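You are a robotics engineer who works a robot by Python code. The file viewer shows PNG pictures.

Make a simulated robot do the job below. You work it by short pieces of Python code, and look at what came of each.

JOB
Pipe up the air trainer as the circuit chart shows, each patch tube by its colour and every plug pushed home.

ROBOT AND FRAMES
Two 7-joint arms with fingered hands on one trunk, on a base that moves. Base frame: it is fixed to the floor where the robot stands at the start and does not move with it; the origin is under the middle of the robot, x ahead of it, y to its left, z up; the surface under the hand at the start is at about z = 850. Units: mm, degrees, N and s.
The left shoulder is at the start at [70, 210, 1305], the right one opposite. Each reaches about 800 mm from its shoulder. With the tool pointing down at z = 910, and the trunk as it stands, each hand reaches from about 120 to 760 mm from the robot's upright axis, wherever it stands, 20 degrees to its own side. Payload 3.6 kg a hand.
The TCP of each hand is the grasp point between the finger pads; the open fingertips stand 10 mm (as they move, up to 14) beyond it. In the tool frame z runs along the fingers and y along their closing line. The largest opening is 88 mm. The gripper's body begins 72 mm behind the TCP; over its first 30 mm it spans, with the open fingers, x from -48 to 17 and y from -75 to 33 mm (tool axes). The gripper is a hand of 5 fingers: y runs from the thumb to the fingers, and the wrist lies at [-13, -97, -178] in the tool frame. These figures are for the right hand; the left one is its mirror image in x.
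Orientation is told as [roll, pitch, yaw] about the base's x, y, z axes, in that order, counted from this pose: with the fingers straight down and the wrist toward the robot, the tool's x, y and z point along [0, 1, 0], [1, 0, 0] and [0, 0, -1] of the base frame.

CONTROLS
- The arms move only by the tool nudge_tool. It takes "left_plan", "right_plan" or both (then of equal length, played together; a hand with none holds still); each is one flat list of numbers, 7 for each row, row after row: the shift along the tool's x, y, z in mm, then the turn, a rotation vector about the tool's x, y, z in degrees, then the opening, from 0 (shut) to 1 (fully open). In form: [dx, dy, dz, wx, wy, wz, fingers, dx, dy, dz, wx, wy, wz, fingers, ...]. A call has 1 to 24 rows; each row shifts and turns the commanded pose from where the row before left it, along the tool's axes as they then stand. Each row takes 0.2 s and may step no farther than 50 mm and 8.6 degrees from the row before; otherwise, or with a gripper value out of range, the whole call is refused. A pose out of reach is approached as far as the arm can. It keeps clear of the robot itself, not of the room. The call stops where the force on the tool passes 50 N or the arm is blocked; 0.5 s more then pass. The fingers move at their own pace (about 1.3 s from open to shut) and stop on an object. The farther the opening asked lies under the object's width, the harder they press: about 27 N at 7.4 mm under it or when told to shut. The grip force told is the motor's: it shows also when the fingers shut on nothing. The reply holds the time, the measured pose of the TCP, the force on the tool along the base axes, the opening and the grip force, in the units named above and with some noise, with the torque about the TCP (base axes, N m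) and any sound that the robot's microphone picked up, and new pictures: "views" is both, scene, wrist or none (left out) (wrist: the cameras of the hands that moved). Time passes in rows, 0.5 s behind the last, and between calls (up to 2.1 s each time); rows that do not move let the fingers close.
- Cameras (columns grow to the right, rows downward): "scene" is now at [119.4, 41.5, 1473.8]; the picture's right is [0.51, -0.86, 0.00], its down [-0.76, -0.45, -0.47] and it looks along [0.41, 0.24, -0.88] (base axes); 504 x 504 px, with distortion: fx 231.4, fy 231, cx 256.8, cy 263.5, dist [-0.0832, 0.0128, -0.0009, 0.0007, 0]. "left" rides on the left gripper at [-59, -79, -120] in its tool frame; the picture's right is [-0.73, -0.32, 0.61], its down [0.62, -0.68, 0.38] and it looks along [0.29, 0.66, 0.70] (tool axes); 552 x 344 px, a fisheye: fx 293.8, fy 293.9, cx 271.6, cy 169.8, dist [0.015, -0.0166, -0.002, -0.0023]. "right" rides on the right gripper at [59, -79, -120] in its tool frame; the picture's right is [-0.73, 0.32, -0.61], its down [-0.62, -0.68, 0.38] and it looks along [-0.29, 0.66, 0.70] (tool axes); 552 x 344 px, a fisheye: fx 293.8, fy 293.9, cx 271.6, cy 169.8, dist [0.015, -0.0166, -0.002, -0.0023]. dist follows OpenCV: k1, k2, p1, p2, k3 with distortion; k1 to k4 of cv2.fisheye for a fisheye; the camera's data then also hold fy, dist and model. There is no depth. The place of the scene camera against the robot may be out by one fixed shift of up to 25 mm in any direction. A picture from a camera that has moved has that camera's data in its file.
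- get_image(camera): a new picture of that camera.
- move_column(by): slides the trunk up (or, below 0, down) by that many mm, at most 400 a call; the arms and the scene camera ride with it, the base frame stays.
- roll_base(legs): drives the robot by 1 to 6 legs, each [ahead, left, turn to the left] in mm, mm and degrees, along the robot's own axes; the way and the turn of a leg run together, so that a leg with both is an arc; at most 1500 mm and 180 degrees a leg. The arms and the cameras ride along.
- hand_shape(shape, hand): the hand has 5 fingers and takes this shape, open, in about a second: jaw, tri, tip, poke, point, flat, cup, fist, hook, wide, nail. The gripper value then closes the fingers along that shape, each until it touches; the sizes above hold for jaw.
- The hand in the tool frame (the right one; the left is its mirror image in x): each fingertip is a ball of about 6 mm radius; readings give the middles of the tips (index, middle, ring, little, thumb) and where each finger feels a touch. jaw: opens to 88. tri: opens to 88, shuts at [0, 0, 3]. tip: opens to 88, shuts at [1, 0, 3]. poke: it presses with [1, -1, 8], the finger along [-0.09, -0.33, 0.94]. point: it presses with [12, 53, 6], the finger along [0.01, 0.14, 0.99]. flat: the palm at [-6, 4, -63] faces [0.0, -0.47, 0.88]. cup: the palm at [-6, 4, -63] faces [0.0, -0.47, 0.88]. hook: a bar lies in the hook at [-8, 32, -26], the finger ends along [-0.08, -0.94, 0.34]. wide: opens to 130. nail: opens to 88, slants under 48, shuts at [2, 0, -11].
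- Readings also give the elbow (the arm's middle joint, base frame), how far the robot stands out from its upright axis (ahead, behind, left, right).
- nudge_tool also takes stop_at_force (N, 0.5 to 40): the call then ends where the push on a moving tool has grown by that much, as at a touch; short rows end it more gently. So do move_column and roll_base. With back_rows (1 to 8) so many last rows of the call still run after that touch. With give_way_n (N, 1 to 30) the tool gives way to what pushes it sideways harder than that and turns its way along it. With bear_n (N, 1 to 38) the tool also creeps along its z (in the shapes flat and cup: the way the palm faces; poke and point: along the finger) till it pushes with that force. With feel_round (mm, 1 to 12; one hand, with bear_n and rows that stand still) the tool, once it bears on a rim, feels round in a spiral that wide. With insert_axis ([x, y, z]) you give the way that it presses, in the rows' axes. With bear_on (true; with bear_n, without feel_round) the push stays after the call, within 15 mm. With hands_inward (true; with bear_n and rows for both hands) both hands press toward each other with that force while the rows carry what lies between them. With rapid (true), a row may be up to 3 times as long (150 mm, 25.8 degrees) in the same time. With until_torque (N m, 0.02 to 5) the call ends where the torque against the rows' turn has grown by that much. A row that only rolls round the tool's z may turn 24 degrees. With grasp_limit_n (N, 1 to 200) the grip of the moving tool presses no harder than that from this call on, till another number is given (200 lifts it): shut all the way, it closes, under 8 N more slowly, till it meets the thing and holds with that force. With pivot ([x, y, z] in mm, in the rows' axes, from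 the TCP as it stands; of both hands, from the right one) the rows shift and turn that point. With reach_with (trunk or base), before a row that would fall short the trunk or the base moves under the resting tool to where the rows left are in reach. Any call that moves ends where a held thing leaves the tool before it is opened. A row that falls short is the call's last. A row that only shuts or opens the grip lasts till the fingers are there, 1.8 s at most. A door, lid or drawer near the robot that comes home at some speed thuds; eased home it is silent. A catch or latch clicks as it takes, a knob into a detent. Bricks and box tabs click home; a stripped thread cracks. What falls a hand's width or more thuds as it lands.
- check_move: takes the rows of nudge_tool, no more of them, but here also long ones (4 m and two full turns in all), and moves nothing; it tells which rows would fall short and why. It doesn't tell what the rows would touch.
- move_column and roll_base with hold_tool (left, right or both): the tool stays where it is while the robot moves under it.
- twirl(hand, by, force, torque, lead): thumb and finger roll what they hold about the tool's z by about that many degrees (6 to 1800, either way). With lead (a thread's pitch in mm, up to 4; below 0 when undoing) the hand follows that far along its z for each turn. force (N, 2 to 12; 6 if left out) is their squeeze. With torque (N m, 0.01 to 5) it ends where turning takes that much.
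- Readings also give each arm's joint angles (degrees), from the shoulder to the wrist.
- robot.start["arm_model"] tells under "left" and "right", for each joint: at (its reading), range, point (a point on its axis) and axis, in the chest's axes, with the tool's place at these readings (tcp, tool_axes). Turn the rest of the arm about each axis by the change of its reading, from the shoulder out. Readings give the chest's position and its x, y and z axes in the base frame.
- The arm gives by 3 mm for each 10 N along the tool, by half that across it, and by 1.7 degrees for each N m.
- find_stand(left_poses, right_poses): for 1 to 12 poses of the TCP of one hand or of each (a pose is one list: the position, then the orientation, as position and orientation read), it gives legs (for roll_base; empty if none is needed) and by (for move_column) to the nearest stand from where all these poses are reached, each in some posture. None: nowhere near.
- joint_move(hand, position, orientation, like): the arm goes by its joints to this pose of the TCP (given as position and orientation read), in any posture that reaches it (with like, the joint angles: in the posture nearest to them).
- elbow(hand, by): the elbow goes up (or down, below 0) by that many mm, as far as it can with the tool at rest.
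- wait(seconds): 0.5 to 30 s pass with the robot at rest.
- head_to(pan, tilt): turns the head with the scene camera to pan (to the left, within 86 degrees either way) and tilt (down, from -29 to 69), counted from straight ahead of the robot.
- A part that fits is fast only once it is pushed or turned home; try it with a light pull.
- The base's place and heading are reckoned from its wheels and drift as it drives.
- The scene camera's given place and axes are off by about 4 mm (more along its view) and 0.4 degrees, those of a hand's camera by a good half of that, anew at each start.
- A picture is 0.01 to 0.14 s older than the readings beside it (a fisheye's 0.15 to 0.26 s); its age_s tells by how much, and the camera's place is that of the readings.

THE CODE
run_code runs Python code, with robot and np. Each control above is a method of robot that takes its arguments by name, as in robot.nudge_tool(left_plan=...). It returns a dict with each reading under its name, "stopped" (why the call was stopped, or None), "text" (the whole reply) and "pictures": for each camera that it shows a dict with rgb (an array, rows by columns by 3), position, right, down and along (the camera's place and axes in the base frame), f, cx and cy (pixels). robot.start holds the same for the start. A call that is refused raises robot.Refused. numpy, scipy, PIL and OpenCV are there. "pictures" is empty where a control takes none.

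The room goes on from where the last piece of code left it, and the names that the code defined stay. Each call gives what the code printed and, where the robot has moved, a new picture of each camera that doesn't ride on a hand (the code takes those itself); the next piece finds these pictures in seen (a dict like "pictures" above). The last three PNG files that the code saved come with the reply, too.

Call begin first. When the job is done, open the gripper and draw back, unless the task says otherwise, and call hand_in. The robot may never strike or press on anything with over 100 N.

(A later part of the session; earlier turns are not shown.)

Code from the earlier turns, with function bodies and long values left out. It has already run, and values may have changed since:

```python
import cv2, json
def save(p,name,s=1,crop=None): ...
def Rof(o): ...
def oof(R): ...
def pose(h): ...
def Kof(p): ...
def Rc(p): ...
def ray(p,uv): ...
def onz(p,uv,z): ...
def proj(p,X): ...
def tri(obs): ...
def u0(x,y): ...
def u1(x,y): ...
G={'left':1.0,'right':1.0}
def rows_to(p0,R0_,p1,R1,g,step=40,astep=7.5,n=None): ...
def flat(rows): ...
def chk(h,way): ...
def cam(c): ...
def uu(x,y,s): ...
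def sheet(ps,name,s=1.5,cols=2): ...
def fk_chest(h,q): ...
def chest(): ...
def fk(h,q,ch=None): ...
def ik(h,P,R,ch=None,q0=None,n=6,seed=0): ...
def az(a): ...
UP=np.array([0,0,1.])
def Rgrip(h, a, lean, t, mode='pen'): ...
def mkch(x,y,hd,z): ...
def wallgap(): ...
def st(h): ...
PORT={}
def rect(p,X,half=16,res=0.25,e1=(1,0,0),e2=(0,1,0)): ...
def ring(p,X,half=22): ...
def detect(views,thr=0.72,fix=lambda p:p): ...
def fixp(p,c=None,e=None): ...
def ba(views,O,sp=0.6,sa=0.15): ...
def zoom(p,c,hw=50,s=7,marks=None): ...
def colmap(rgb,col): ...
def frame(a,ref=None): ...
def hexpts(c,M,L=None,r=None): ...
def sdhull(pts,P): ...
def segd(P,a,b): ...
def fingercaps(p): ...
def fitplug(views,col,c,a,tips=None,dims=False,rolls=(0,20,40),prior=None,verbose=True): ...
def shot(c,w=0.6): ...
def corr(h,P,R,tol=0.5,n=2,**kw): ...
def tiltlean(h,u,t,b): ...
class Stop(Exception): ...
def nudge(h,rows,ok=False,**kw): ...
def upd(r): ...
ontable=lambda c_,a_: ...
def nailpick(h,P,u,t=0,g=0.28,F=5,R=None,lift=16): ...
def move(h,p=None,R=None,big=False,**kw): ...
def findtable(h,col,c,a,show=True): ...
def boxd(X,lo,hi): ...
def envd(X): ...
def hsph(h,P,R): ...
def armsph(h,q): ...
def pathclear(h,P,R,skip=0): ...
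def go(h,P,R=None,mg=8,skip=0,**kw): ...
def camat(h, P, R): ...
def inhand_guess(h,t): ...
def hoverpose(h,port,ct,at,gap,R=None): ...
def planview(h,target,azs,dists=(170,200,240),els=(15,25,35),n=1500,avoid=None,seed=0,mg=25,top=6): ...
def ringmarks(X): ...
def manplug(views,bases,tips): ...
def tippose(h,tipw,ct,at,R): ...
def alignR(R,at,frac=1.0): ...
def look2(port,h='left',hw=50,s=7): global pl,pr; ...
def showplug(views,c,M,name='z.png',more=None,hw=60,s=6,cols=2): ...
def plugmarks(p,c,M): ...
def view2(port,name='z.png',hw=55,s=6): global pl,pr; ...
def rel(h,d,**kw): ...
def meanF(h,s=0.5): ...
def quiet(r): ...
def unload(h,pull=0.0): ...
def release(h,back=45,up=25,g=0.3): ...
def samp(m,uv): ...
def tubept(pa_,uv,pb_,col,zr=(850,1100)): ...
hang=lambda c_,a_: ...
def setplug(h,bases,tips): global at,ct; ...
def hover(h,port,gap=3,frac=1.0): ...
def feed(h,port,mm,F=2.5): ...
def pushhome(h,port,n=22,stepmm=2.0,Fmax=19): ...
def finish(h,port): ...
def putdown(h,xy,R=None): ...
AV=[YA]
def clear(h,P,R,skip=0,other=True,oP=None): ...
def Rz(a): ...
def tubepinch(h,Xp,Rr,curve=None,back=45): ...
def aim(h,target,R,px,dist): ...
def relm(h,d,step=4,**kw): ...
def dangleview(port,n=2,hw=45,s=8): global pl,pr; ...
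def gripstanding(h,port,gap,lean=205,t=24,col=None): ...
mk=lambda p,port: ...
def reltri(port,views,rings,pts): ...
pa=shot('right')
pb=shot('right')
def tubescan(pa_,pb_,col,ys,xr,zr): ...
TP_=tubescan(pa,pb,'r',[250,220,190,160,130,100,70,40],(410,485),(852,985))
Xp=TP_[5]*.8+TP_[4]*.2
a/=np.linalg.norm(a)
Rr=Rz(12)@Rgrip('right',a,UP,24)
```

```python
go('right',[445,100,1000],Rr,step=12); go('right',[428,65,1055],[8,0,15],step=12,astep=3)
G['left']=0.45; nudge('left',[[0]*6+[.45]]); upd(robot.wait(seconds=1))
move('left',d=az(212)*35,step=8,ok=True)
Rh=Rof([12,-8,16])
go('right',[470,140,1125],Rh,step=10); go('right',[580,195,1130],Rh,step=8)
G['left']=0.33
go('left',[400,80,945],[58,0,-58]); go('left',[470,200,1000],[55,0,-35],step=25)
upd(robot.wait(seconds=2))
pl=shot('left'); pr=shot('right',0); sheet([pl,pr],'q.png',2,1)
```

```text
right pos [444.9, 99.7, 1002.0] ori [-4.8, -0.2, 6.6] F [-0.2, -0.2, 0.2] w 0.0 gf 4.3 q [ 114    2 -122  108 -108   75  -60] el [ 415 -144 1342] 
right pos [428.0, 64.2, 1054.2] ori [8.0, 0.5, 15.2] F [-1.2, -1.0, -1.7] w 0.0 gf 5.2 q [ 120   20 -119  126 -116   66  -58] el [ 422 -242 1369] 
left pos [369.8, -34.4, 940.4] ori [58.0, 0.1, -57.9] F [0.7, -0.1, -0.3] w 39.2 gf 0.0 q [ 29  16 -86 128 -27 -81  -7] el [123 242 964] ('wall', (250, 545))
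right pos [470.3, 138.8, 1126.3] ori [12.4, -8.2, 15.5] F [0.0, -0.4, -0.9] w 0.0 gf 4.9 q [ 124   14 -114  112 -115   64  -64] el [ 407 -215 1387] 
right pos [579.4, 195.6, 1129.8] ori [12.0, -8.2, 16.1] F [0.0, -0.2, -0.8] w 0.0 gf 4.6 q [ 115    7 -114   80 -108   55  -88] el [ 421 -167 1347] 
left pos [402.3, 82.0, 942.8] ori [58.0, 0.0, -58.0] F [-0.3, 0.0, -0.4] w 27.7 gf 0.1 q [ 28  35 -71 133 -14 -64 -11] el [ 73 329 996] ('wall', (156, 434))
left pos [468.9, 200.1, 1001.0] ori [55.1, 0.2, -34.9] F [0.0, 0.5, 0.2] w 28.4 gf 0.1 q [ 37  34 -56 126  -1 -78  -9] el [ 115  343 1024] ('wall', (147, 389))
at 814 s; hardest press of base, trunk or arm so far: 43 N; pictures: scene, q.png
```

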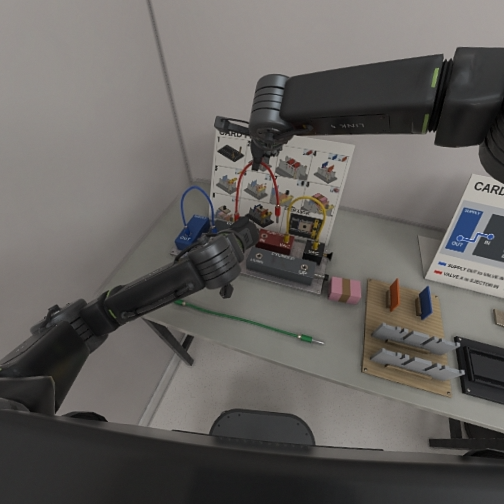

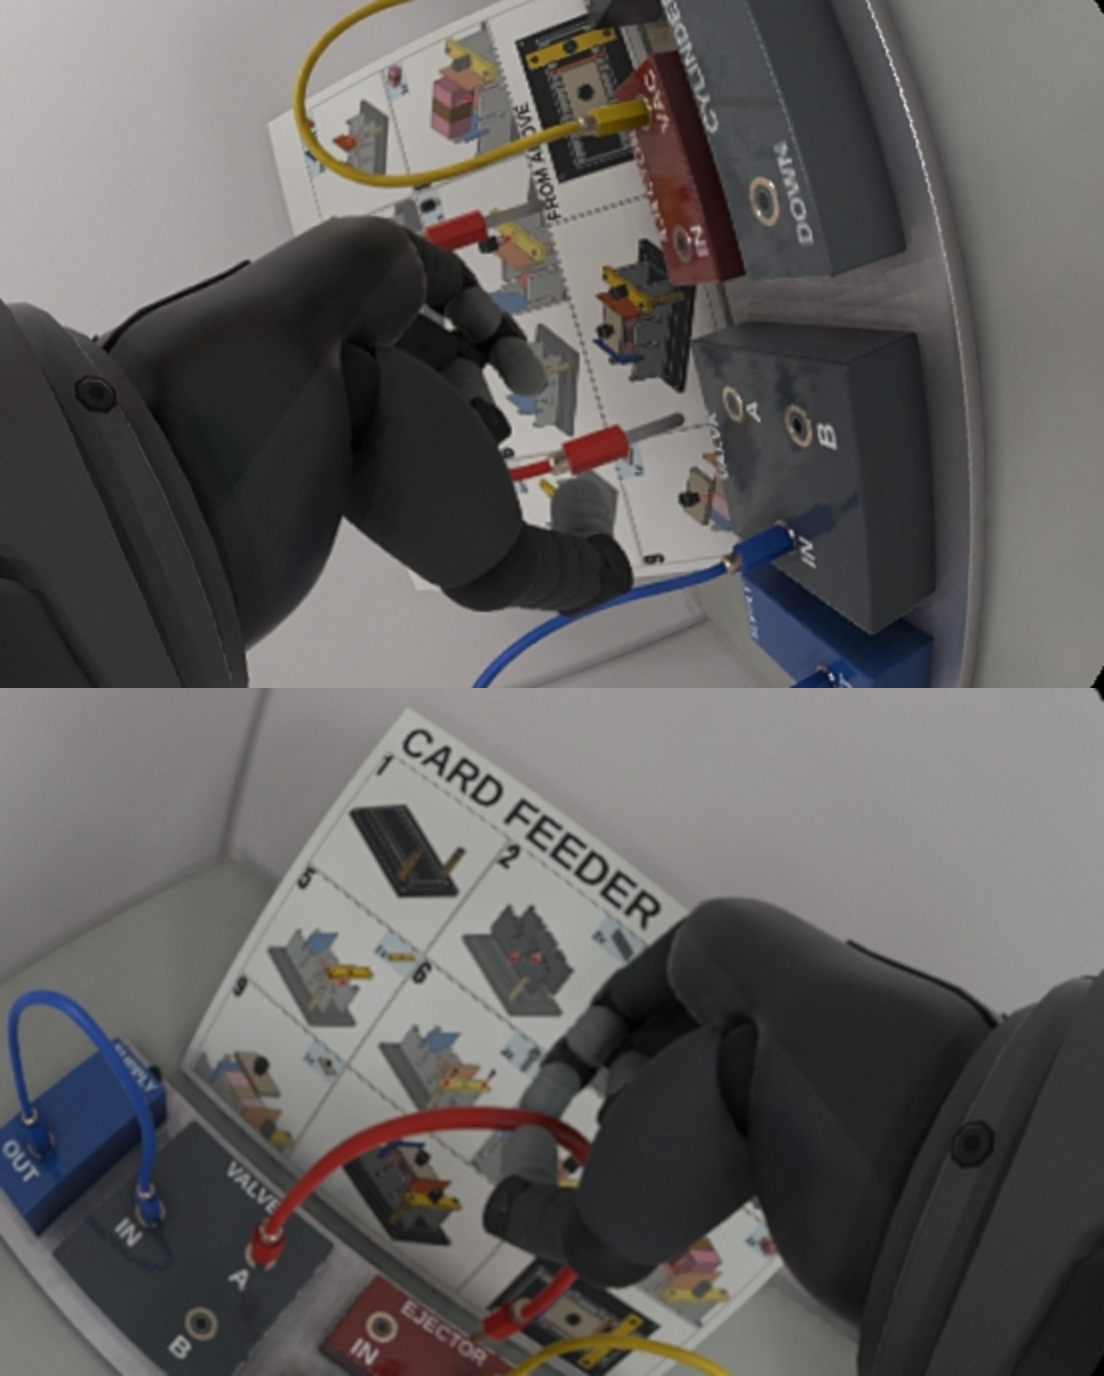

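```python
Fe,e=tri([(pl,uu(559,461,2)),(pr,uu(269,1236-688,2))]); print(Fe,e,Fe-PORT['A'])
relm('right',PORT['A']+[0,0,59.5+7]-Fe,3); st('right'); upd(robot.wait(seconds=4))
dangleview(PORT['A'],1)
```

```text
[554.07 243.27 991.66] [0.5, 0.5] [-14.56  -9.87  89.93]
right pos [594.5, 205.0, 1105.2] ori [11.9, -8.3, 16.2] F [0.1, 0.1, -0.6] w 0.0 gf 5.0 q [ 111    5 -116   75 -110   52  -89] el [ 420 -156 1327]
at 822 s; hardest press of base, trunk or arm so far: 43 N; pictures: scene, z.png
```

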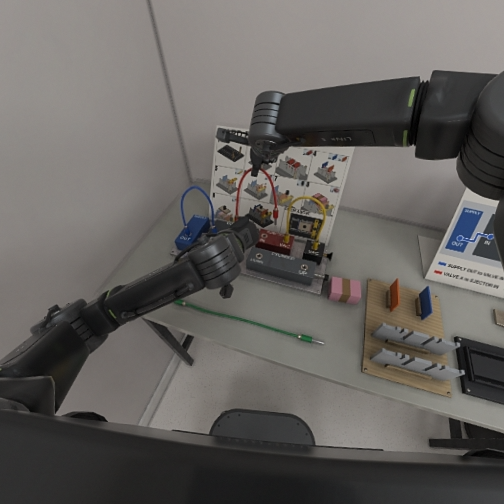

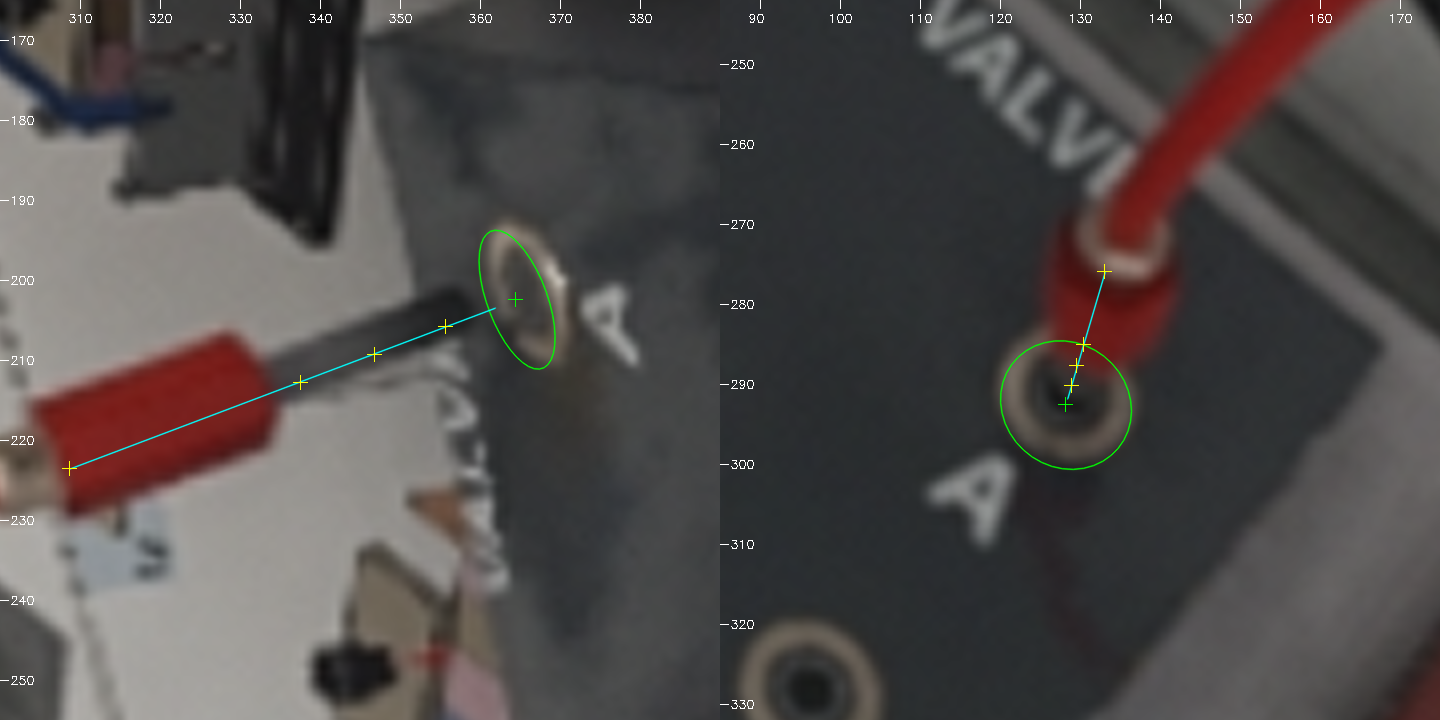

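```python
o=reltri(PORT['A'],[pl,pr],[(366.2,201.3),(128.3,291)],[((303.3,223.8),(135.3,272)),((333,213),(132.3,282.5))])
d=-(o[0]+o[1])/2; d[2]=-2; print(d)
relm('right',d,1); upd(robot.wait(seconds=3))
relm('right',[0,0,-(o[0][2]-59.5-2+12)],1.5); upd(robot.wait(seconds=1)); st('right')
dangleview(PORT['A'],1)
```

```text
rel [ 1.13 -0.66 66.53] [0.0, 0.0]
rel [ 0.32 -1.18 36.37] [0.2, 0.2]
[-0.72  0.92 -2.  ]
right pos [593.6, 205.3, 1087.2] ori [11.8, -8.3, 16.1] F [-0.7, 0.7, -0.7] w 0.0 gf 5.1 q [ 110    4 -118   76 -111   51  -86] el [ 426 -152 1325]
at 831 s; hardest press of base, trunk or arm so far: 43 N; pictures: scene, z.png
```

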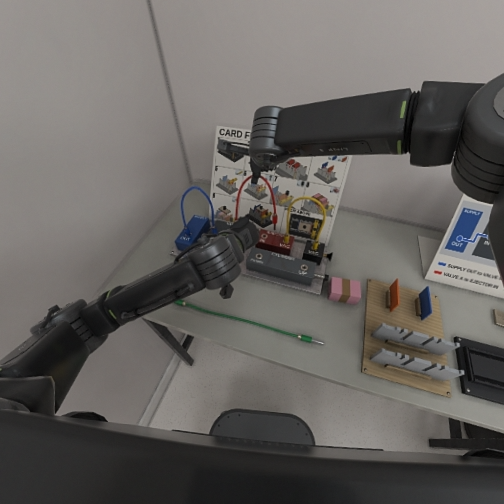

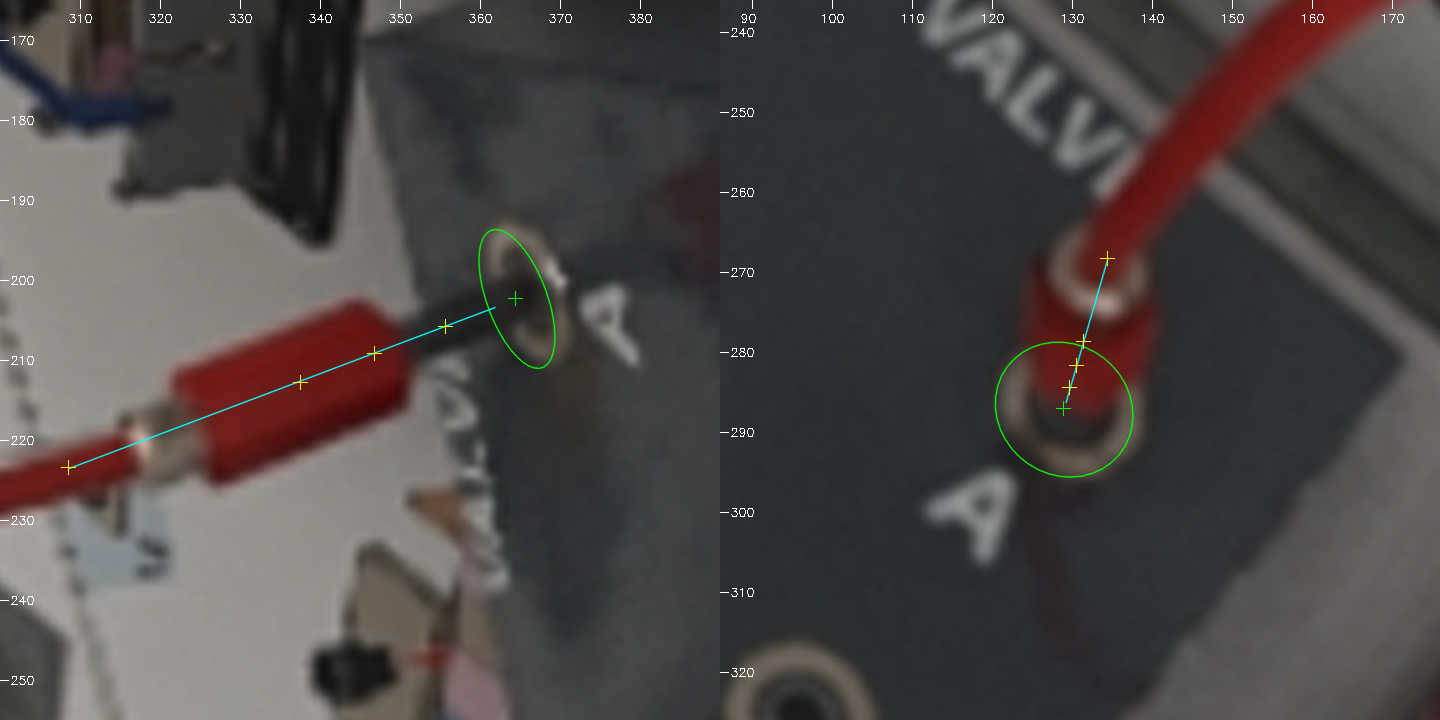

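```python
gripstanding('left',PORT['A'],19.5,lean=215)
relm('right',[0,0,-15],3)
ok=pushhome('left',PORT['A'])
p=shot('left'); sheet([zoom(p,(290,210),70,5)[0]],'z.png',1,1)
```

```text
{'table': 34, 'trainer': 9, 'card': 78, 'wall': 288, 'back': 211, 'pink': 237, 'board': 316, 'chart': 508, 'other': 106, 'tubes': 30}
left pos [545.8, 232.5, 938.4] ori [66.2, 0.1, -55.3] F [-0.4, 0.6, -0.7] w 28.4 gf 0.0 q [ 38  39 -60 103  -2 -34 -17] el [ 102  362 1039] ('wall', (127, 313))
left pos [580.0, 258.1, 934.8] ori [65.9, -0.1, -54.8] F [-0.4, -0.1, 0.4] w 28.4 gf 0.0 q [ 43  37 -62  93   2 -28 -19] el [ 122  358 1050] ('wall', (133, 294))
F [ 0.72 -0.39 -0.3 ] 7.5 [[-2.8, 3.8, -9.9], None, None, None, [-1.6, -9.2, -12.0]]
F [ 0.06 -0.38  0.16] 5.7 19.8 [[-3.2, 3.8, -10.2], None, None, None, [-3.2, -9.0, -11.6]]
  >> heard: snap
[(935.0, np.float64(1.9)), (934.2, np.float64(3.1)), (931.6, np.float64(2.9)), (929.8, np.float64(3.6)), (928.4, np.float64(4.1)), (927.6, np.float64(6.4)), (926.3, np.float64(7.7)), (925.2, np.float64(10.3)), (924.8, np.float64(12.5)), (921.1, np.float64(9.7)), (919.1, np.float64(9.3)), (916.6, np.float64(9.8)), (915.5, np.float64(9.8)), 'SNAP', (914.1, np.float64(12.5)), (913.0, np.float64(13.5))] F [-0.04  0.13 13.48] w 5.9 [[-4.4, 4.8, -9.2], None, None, None, [-0.1, -8.1, -12.2]]
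at 863 s; hardest press of base, trunk or arm so far: 43 N; pictures: scene, n.png, z.png
```

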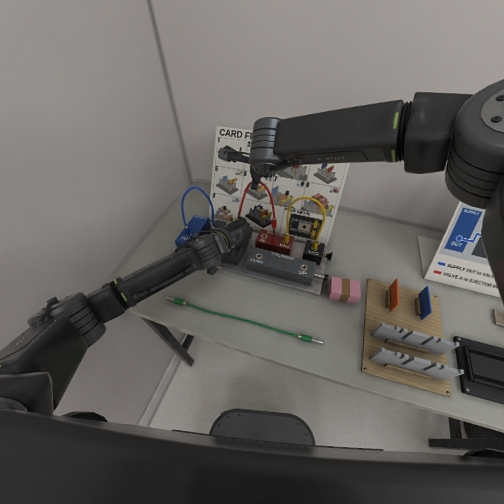

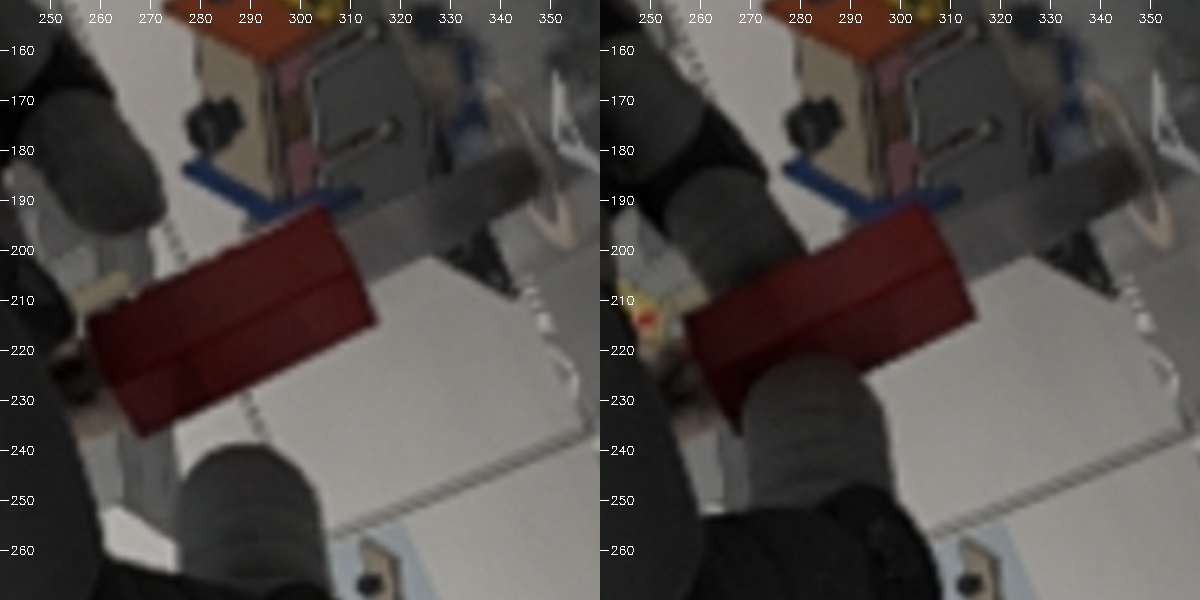

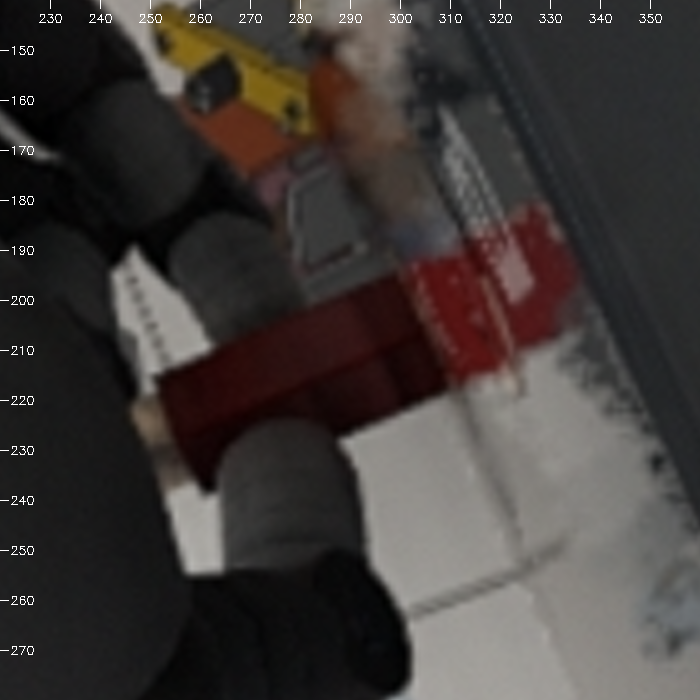

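```python
finish('left',PORT['A'])
AV.append(np.array([PORT['A']+UP*z for z in range(10,100,15)]))
go('left',[490,150,1000],[55,0,-45],step=20)
upd(robot.wait(seconds=1))
pl=shot('left'); pr=shot('right',0); sheet([pl,pr],'q.png',2,1); st('right')
```

```text
unloaded [581.1, 257.3, 918.5] [-0.53 -0.11 -4.08]
left pos [543.0, 231.0, 942.1] ori [65.9, -0.1, -54.6] F [-0.2, -0.9, -0.2] w 26.2 gf 0.0 q [ 38  39 -61 104  -3 -35 -16] el [ 102  362 1041] ('wall', (126, 317))
left pos [489.4, 152.2, 1000.6] ori [54.8, 0.4, -45.2] F [-0.6, -0.1, -0.1] w 26.2 gf 0.0 q [ 41  31 -60 123   3 -72 -12] el [ 137  332 1032] ('wall', (160, 412))
right pos [593.3, 204.6, 1072.4] ori [11.9, -8.3, 16.1] F [0.3, 0.2, -0.4] w 0.0 gf 4.9 q [ 109    4 -118   76 -114   50  -84] el [ 423 -150 1315]
at 877 s; hardest press of base, trunk or arm so far: 43 N; pictures: scene, q.png
```

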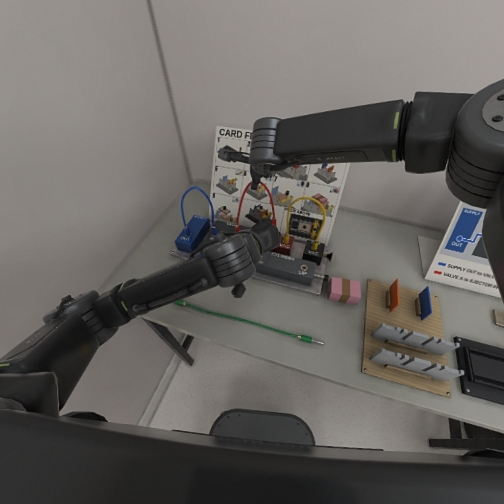

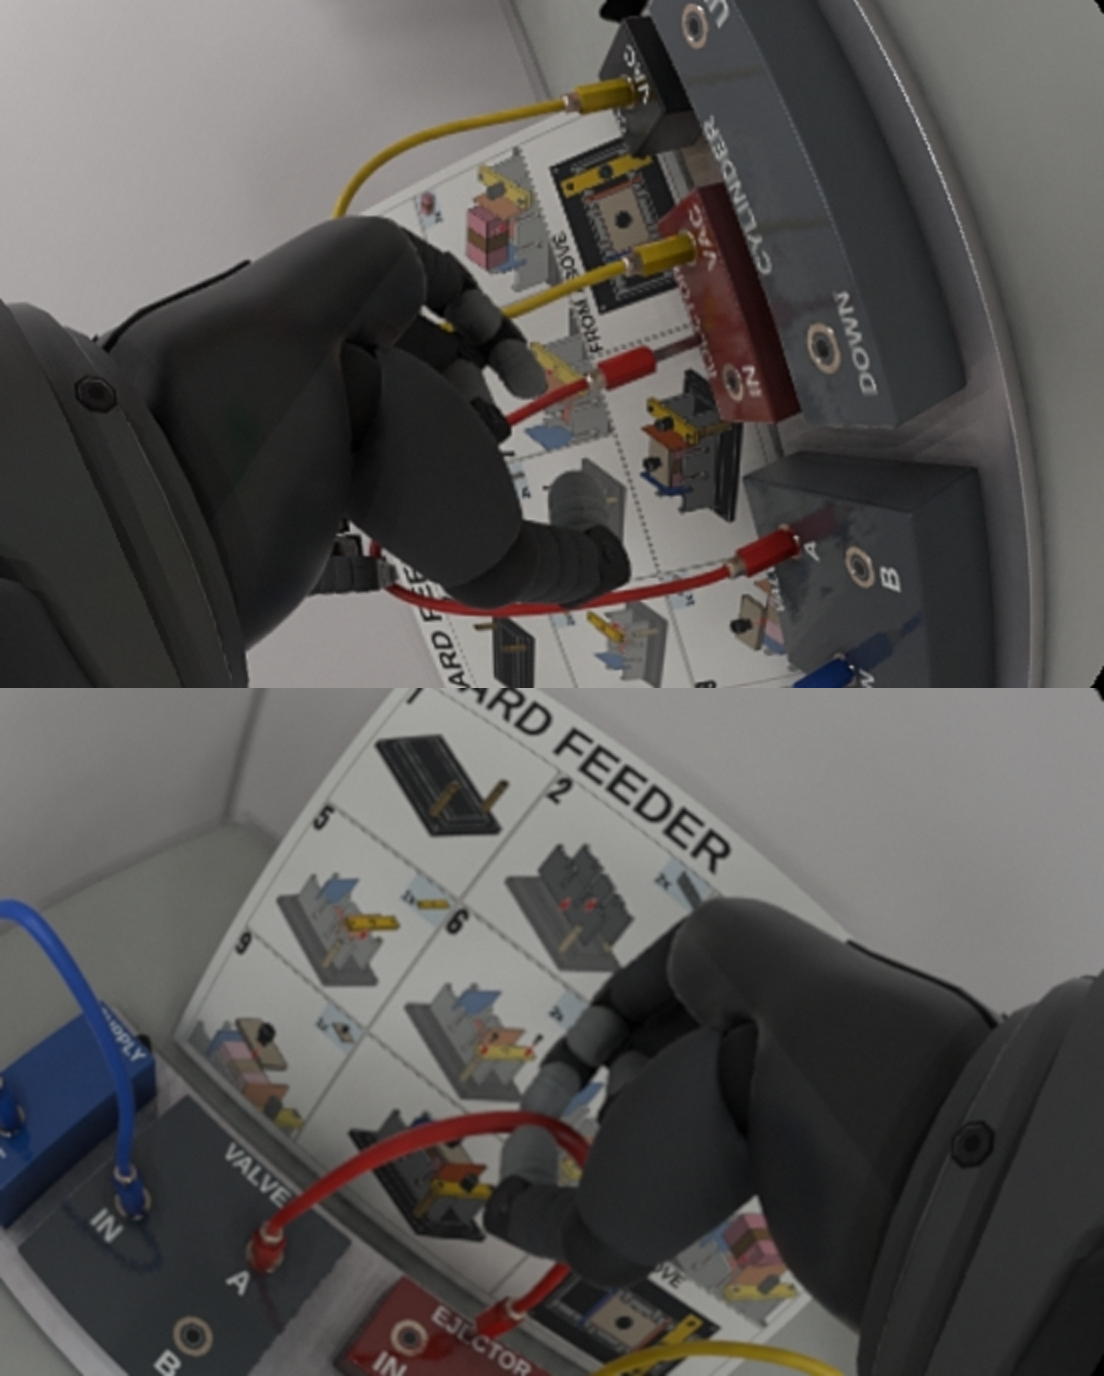

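```python
Fe,e=tri([(pl,uu(596,379,2)),(pr,uu(511,1311-688,2))]); print(Fe,e,Fe-PORT['EIN'])
d=PORT['EIN']+[0,0,59.5+5]-Fe; print(d)
relm('right',[d[0]*.3,d[1]*.3,d[2]],2,stop_at_force=3); relm('right',[d[0]*.7,d[1]*.7,0],2); st('right'); upd(robot.wait(seconds=3)); print(meanF('right'))
dangleview(PORT['EIN'],1)
```

```text
[612.61 154.35 957.57] [0.2, 0.2] [ 22.78 -20.21  56.  ]
[-22.78  20.21   8.5 ]
  >> stopped in row 7 (right hand): the force on the tool changed by as much as was asked
right pos [572.0, 225.4, 1080.2] ori [11.9, -8.2, 16.0] F [0.1, 0.3, -1.0] w 0.0 gf 4.8 q [ 109    1 -117   75 -113   52  -83] el [ 419 -133 1318] 
[ 0.13 -0.54 -0.91]
at 887 s; hardest press of base, trunk or arm so far: 43 N; pictures: scene, z.png
```

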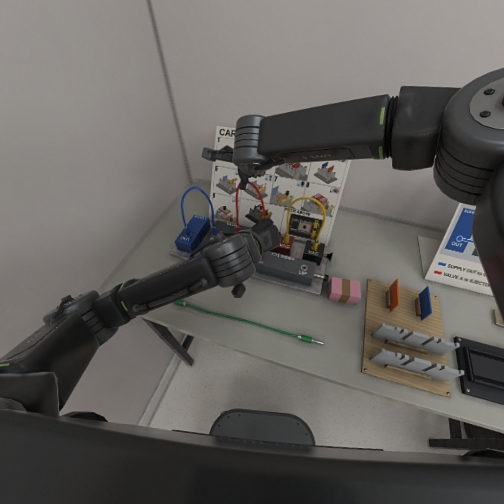

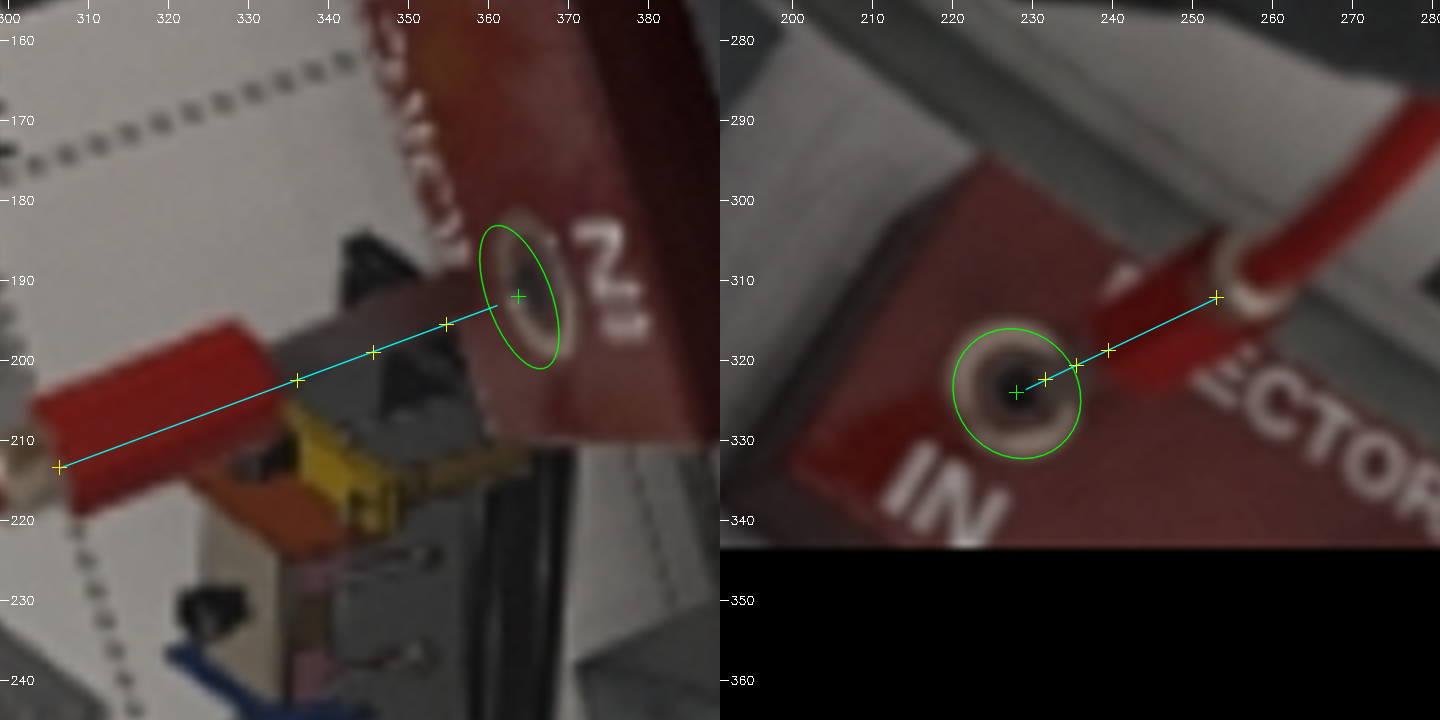

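```python
o=reltri(PORT['EIN'],[pl,pr],[(365.3,190.6),(227.3,323.2)],[((302.5,214),(256.2,310)),((332.5,202.3),(241.5,318.3))])
d=-(o[0]*.3+o[1]*.7); d[2]=0; print(d)
relm('right',d,1); upd(robot.wait(seconds=3))
relm('right',[0,0,-(o[0][2]-59.5+12)],1.5); upd(robot.wait(seconds=1)); st('right')
dangleview(PORT['EIN'],1)
```

```text
rel [ 0.42 -0.35 65.49] [0.6, 0.6]
rel [-1.11 -1.07 35.69] [0.2, 0.2]
[0.65 0.85 0.  ]
right pos [571.3, 226.1, 1060.1] ori [11.9, -8.2, 16.0] F [-0.2, -0.7, 0.3] w 0.0 gf 5.0 q [ 107    0 -118   75 -115   52  -81] el [ 419 -130 1312]
at 895 s; hardest press of base, trunk or arm so far: 43 N; pictures: scene, z.png
```

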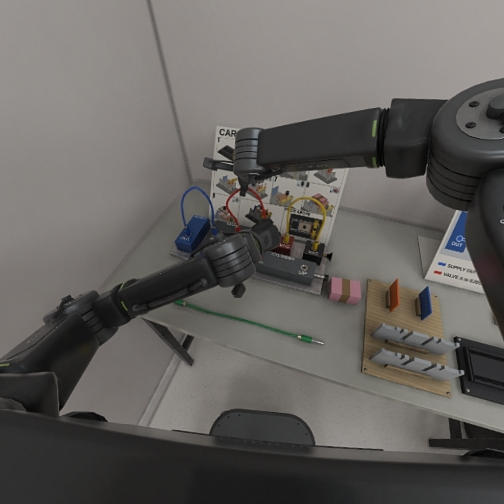

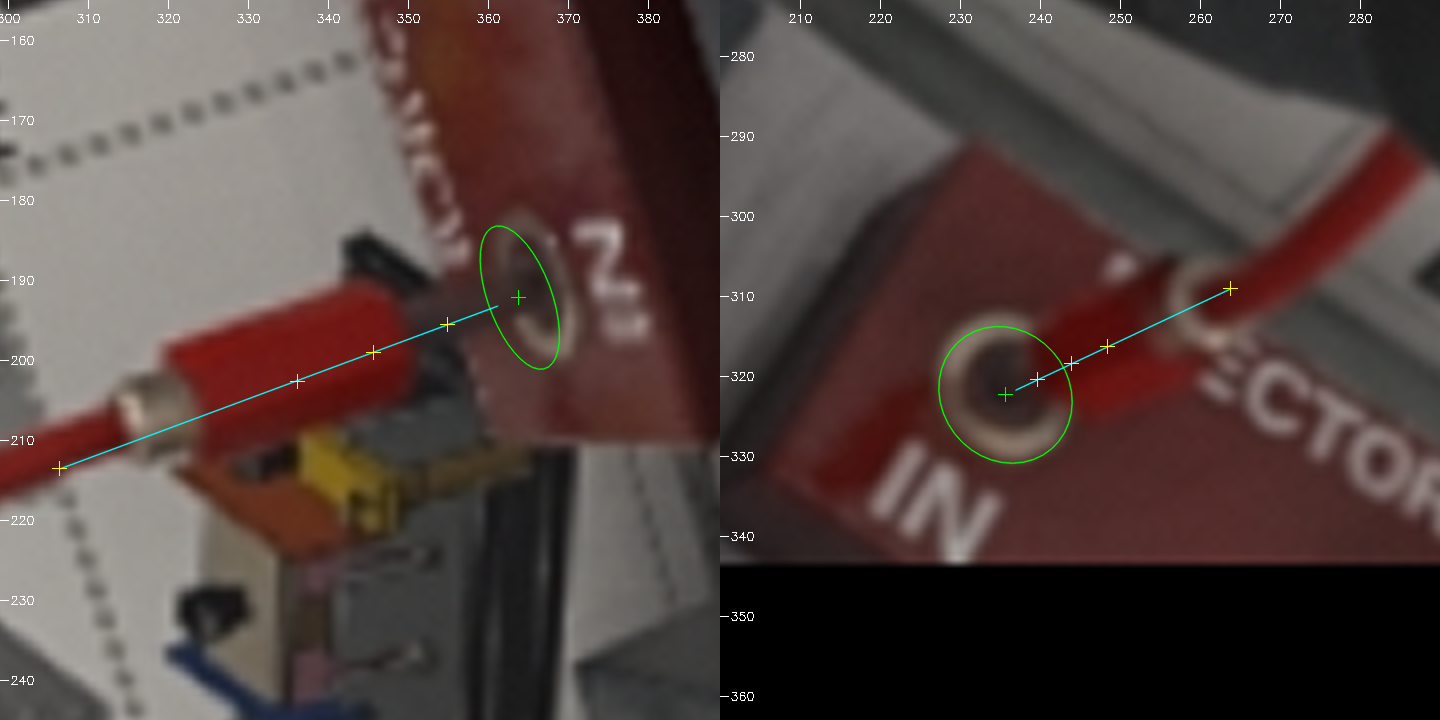

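```python
gripstanding('left',PORT['EIN'],19,lean=200)
relm('right',[0,0,-12],3)
ok=pushhome('left',PORT['EIN'])
p=shot('left'); sheet([zoom(p,(290,210),70,5)[0]],'z.png',1,1)
```

```text
{'table': 34, 'trainer': 2, 'card': 75, 'wall': 324, 'back': 205, 'pink': 168, 'board': 244, 'chart': 437, 'other': 64, 'tubes': 23}
left pos [562.8, 161.3, 935.7] ori [66.3, 0.0, -69.9] F [0.2, 0.5, -0.2] w 28.4 gf 0.0 q [ 44  35 -69  98   8 -24 -26] el [ 135  352 1047] ('wall', (140, 342))
left pos [600.3, 175.3, 934.7] ori [66.0, 0.3, -70.0] F [-0.6, 0.6, 0.5] w 28.4 gf 0.0 q [ 51  32 -73  89  14 -19 -28] el [ 162  345 1067] ('wall', (151, 332))
F [ 0.7  -0.74  0.4 ] 6.7 [[-2.6, 4.5, -9.1], None, None, None, [-1.6, -9.1, -11.3]]
F [ 0.22 -0.65  0.38] 4.7 19.9 [[-4.1, 4.0, -7.7], None, None, None, [-2.3, -8.9, -9.4]]
  >> heard: snap
[(933.5, np.float64(2.5)), (932.2, np.float64(3.4)), (930.5, np.float64(3.7)), (927.6, np.float64(2.9)), (927.5, np.float64(4.2)), (925.7, np.float64(5.8)), (925.2, np.float64(8.6)), (923.6, np.float64(10.9)), (922.7, np.float64(13.6)), (919.7, np.float64(10.3)), (918.1, np.float64(10.9)), (915.3, np.float64(10.9)), (913.8, np.float64(11.3)), 'SNAP', (912.4, np.float64(13.7)), (911.6, np.float64(17.2))] F [ 0.59  1.22 17.22] w 6.4 [[-4.4, 4.9, -8.4], None, None, None, [-0.7, -9.3, -11.2]]
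at 926 s; hardest press of base, trunk or arm so far: 43 N; pictures: scene, n.png, z.png
```

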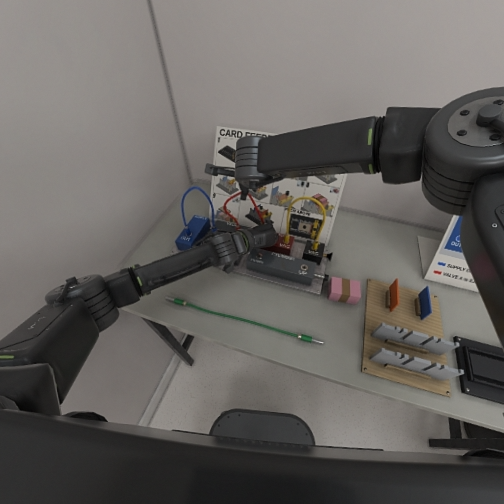

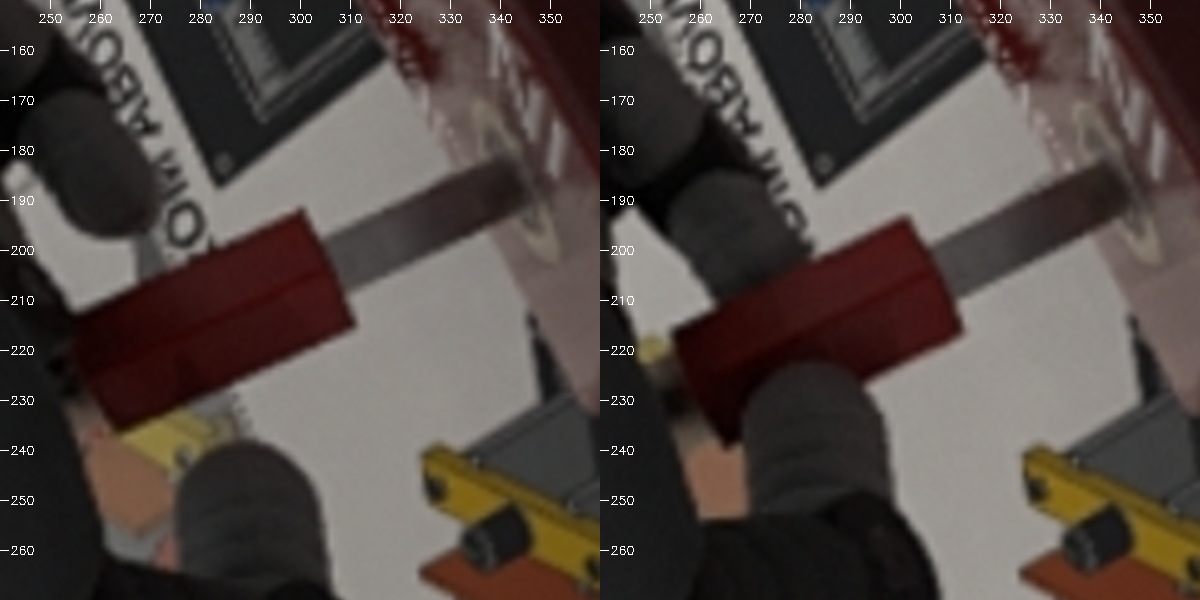

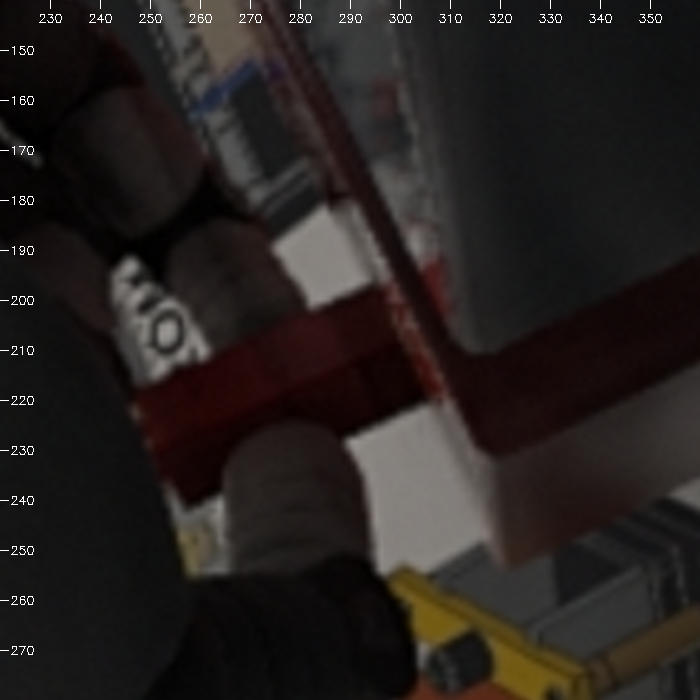

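```python
finish('left',PORT['EIN'])
go('left',[450,130,965],[50,0,-60],step=20)
relm('right',[0,-8,16],3,stop_at_force=2)
G['right']=0.4; nudge('right',[[0]*6+[.4]]); upd(robot.wait(seconds=1))
move('right',d=-pose('right')[1][:,2]*60,step=8,ok=True)
AV[2]=np.array([PORT[n]+UP*z for n in('A','EIN') for z in range(10,170,20)]+[(PORT['A']+PORT['EIN'])/2+UP*170])
go('right',[500,120,1150],[5,0,25]); go('right',[510,-120,1110],[-5,0,40])
go('left',[420,60,940],[10,0,-20]); go('left',[385,-15,900],[0,0,-5])
pl=shot('left'); save(pl,'l.png',2); save(cam('scene'),'s.png',4,(90,130,410,350))
```

```text
unloaded [602.1, 174.9, 915.3] [-1.18 -0.23 -4.32]
left pos [559.3, 159.2, 942.2] ori [66.0, 0.0, -70.2] F [-0.2, -0.3, 0.4] w 27.0 gf 0.1 q [ 45  36 -69 100   9 -25 -27] el [ 132  358 1051] ('wall', (135, 341))
left pos [450.5, 131.1, 963.4] ori [50.0, -0.3, -59.9] F [0.0, 0.2, 0.2] w 27.0 gf 0.0 q [ 39  41 -65 127  13 -57 -15] el [ 100  369 1046] ('wall', (120, 377))
  >> stopped in row 4 (right hand): the force on the tool changed by as much as was asked
right pos [567.9, 208.6, 1111.6] ori [11.9, -8.1, 16.1] F [0.4, 0.2, -0.3] w 35.2 gf 0.0 q [ 113    4 -115   80 -111   55  -84] el [ 417 -155 1342] 
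right pos [500.6, 119.0, 1149.8] ori [4.8, -0.1, 25.0] F [0.4, 0.4, 0.2] w 35.2 gf 0.0 q [ 123   19 -111  102  -98   62  -96] el [ 416 -232 1386] 
right pos [510.4, -119.4, 1110.6] ori [-4.8, 0.1, 40.0] F [1.0, -0.1, 0.1] w 35.2 gf 0.1 q [ 133   64 -125  131 -105   58 -130] el [ 358 -460 1324] 
left pos [419.7, 59.9, 940.8] ori [10.1, 0.1, -20.0] F [-0.3, -0.7, 0.5] w 27.0 gf 0.0 q [ 57  28 -79 122  29 -81  45] el [ 188  335 1077] ('wall', (164, 456))
left pos [385.5, -14.9, 900.1] ori [-0.2, -0.2, -4.8] F [-0.8, 0.2, -0.6] w 27.0 gf 0.1 q [  69   17 -102  120   26  -81   87] el [ 245  294 1117] ('wall', (212, 521))
at 954 s; hardest press of base, trunk or arm so far: 43 N; pictures: scene, l.png, s.png
```

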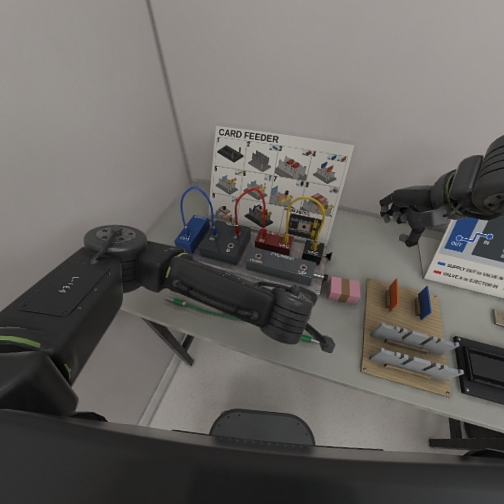

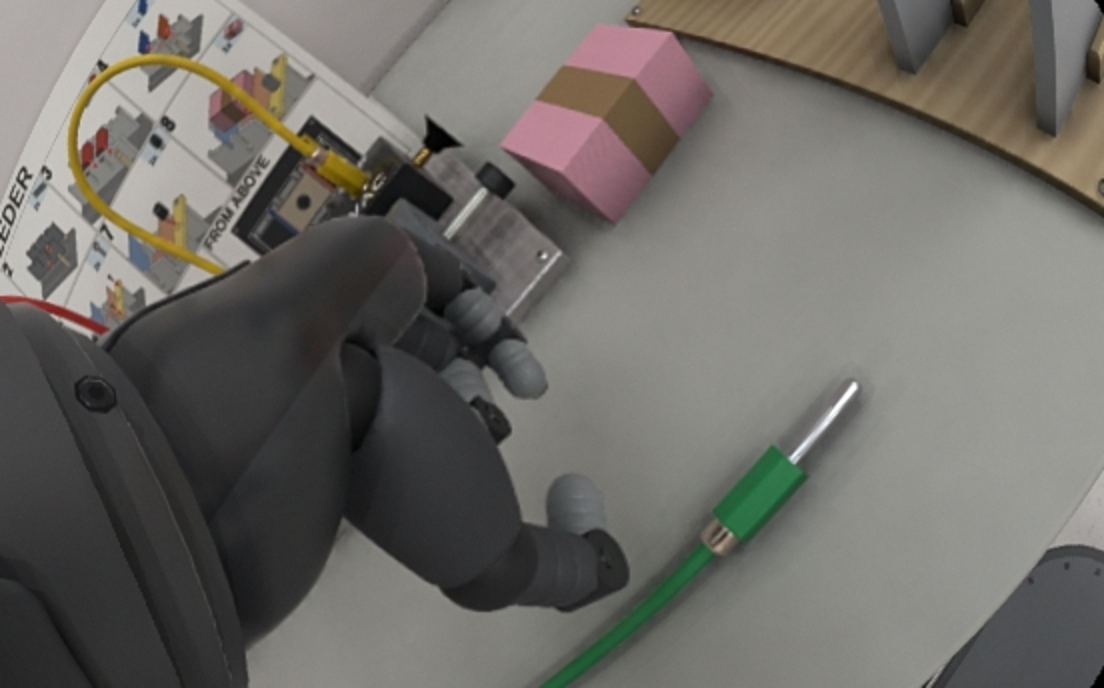

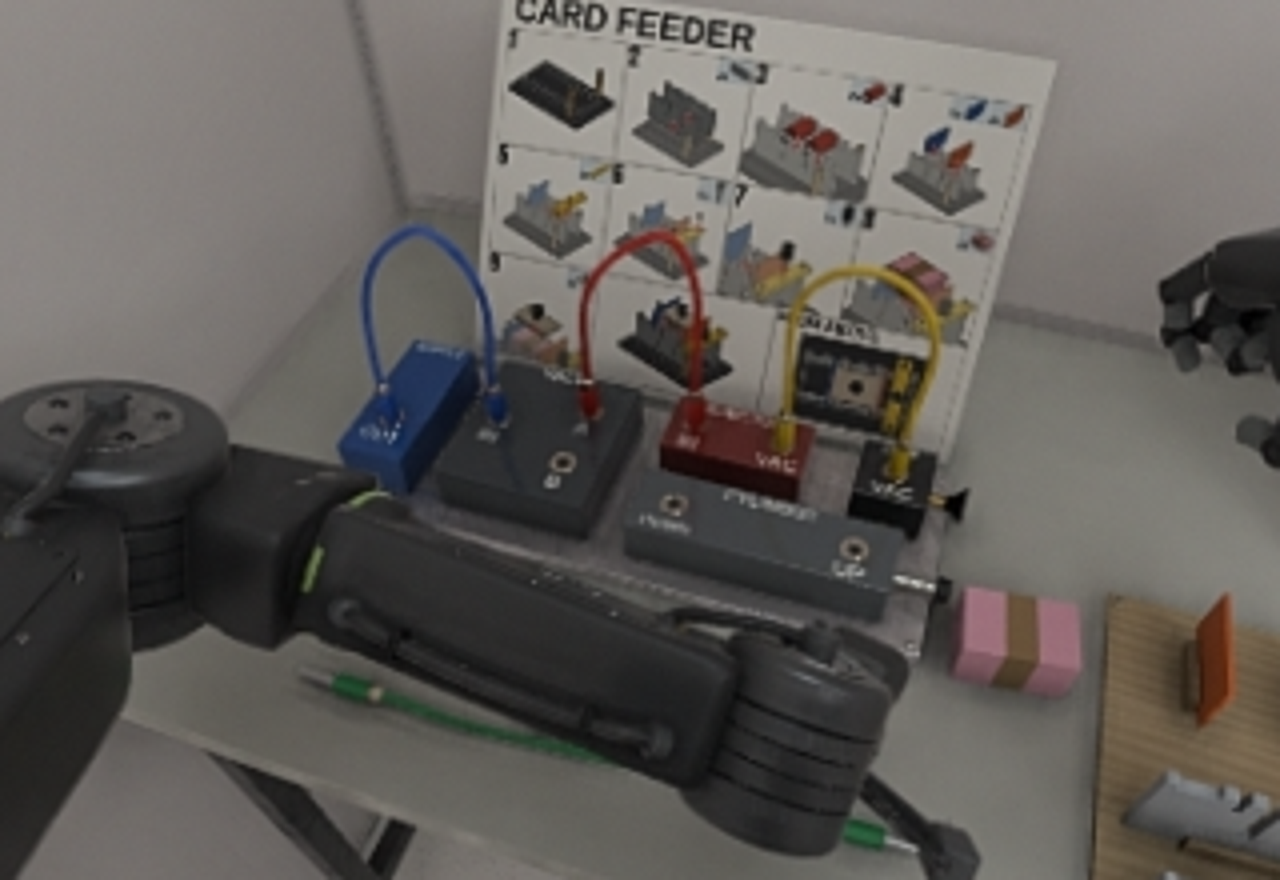

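```python
cb=onz(pl,uu(760,494,2),856.5); tb=onz(pl,uu(857,380,2),854); print(cb,tb)
u=(tb-cb)*[1,1,0]; u/=np.linalg.norm(u); Rp=Rgrip('left',u,UP,23)
go('left',cb+[0,15,32],Rp)
c,M,u=findtable('left','g',cb,u)
nailpick('left',c-u*2.5,u,t=23,F=5,g=0.27)
```

```text
[358.38 -42.   856.5 ] [365.51 -84.85 854.  ]
left pos [358.5, -26.5, 888.6] ori [-22.9, 0.2, 9.3] F [0.8, -0.8, -1.1] w 27.0 gf 0.1 q [  63   25 -105  126   13  -72  112] el [ 207  327 1090] ('wall', (174, 485))
fit cost 0.0011 c [359.2  -39.91 856.5 ] a [ 0.17 -0.98 -0.06] az -80.3 el -3.4 dims [26.    6.93]
model base px [339.7 229.6] tip px [381.2 209. ]
  >> stopped in row 6 (left hand): the force on the tool changed by as much as was asked
left pos [359.1, -42.0, 847.0] ori [-23.0, 0.0, 9.7] F [-0.3, 0.2, 0.1] w 23.5 gf 0.1 q [  57   22 -107  120    6  -70  114] el [ 201  306 1064] ('wall', (194, 501))
tips world [[375.84 -36.08 856.91]
 [340.22 -41.38 857.99]]
left pos [359.3, -41.0, 846.1] ori [-23.0, -0.1, 9.8] F [0.2, -1.0, 2.9] w 10.6 gf 4.9 q [  57   22 -107  119    6  -69  114] el [ 204  303 1064] ('wall', (198, 501))
[[-3.7, 10.4, -10.7], [7.2, -2.7, -47.8], [21.1, -5.3, -52.4], [29.6, -6.1, -57.6], [-2.1, -14.2, -12.4]]
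left pos [359.5, -41.8, 859.5] ori [-23.0, -0.1, 9.8] F [0.2, 0.8, 0.0] w 8.9 gf 5.3 q [  58   22 -106  121    8  -71  113] el [ 204  308 1069] ('wall', (192, 501))
[[-3.1, 9.2, -9.5], [7.2, -2.7, -47.8], [20.5, -4.2, -54.2], [31.0, -5.0, -59.6], [-1.6, -14.0, -10.3]]
at 966 s; hardest press of base, trunk or arm so far: 43 N; pictures: scene, z.png, n.png
```

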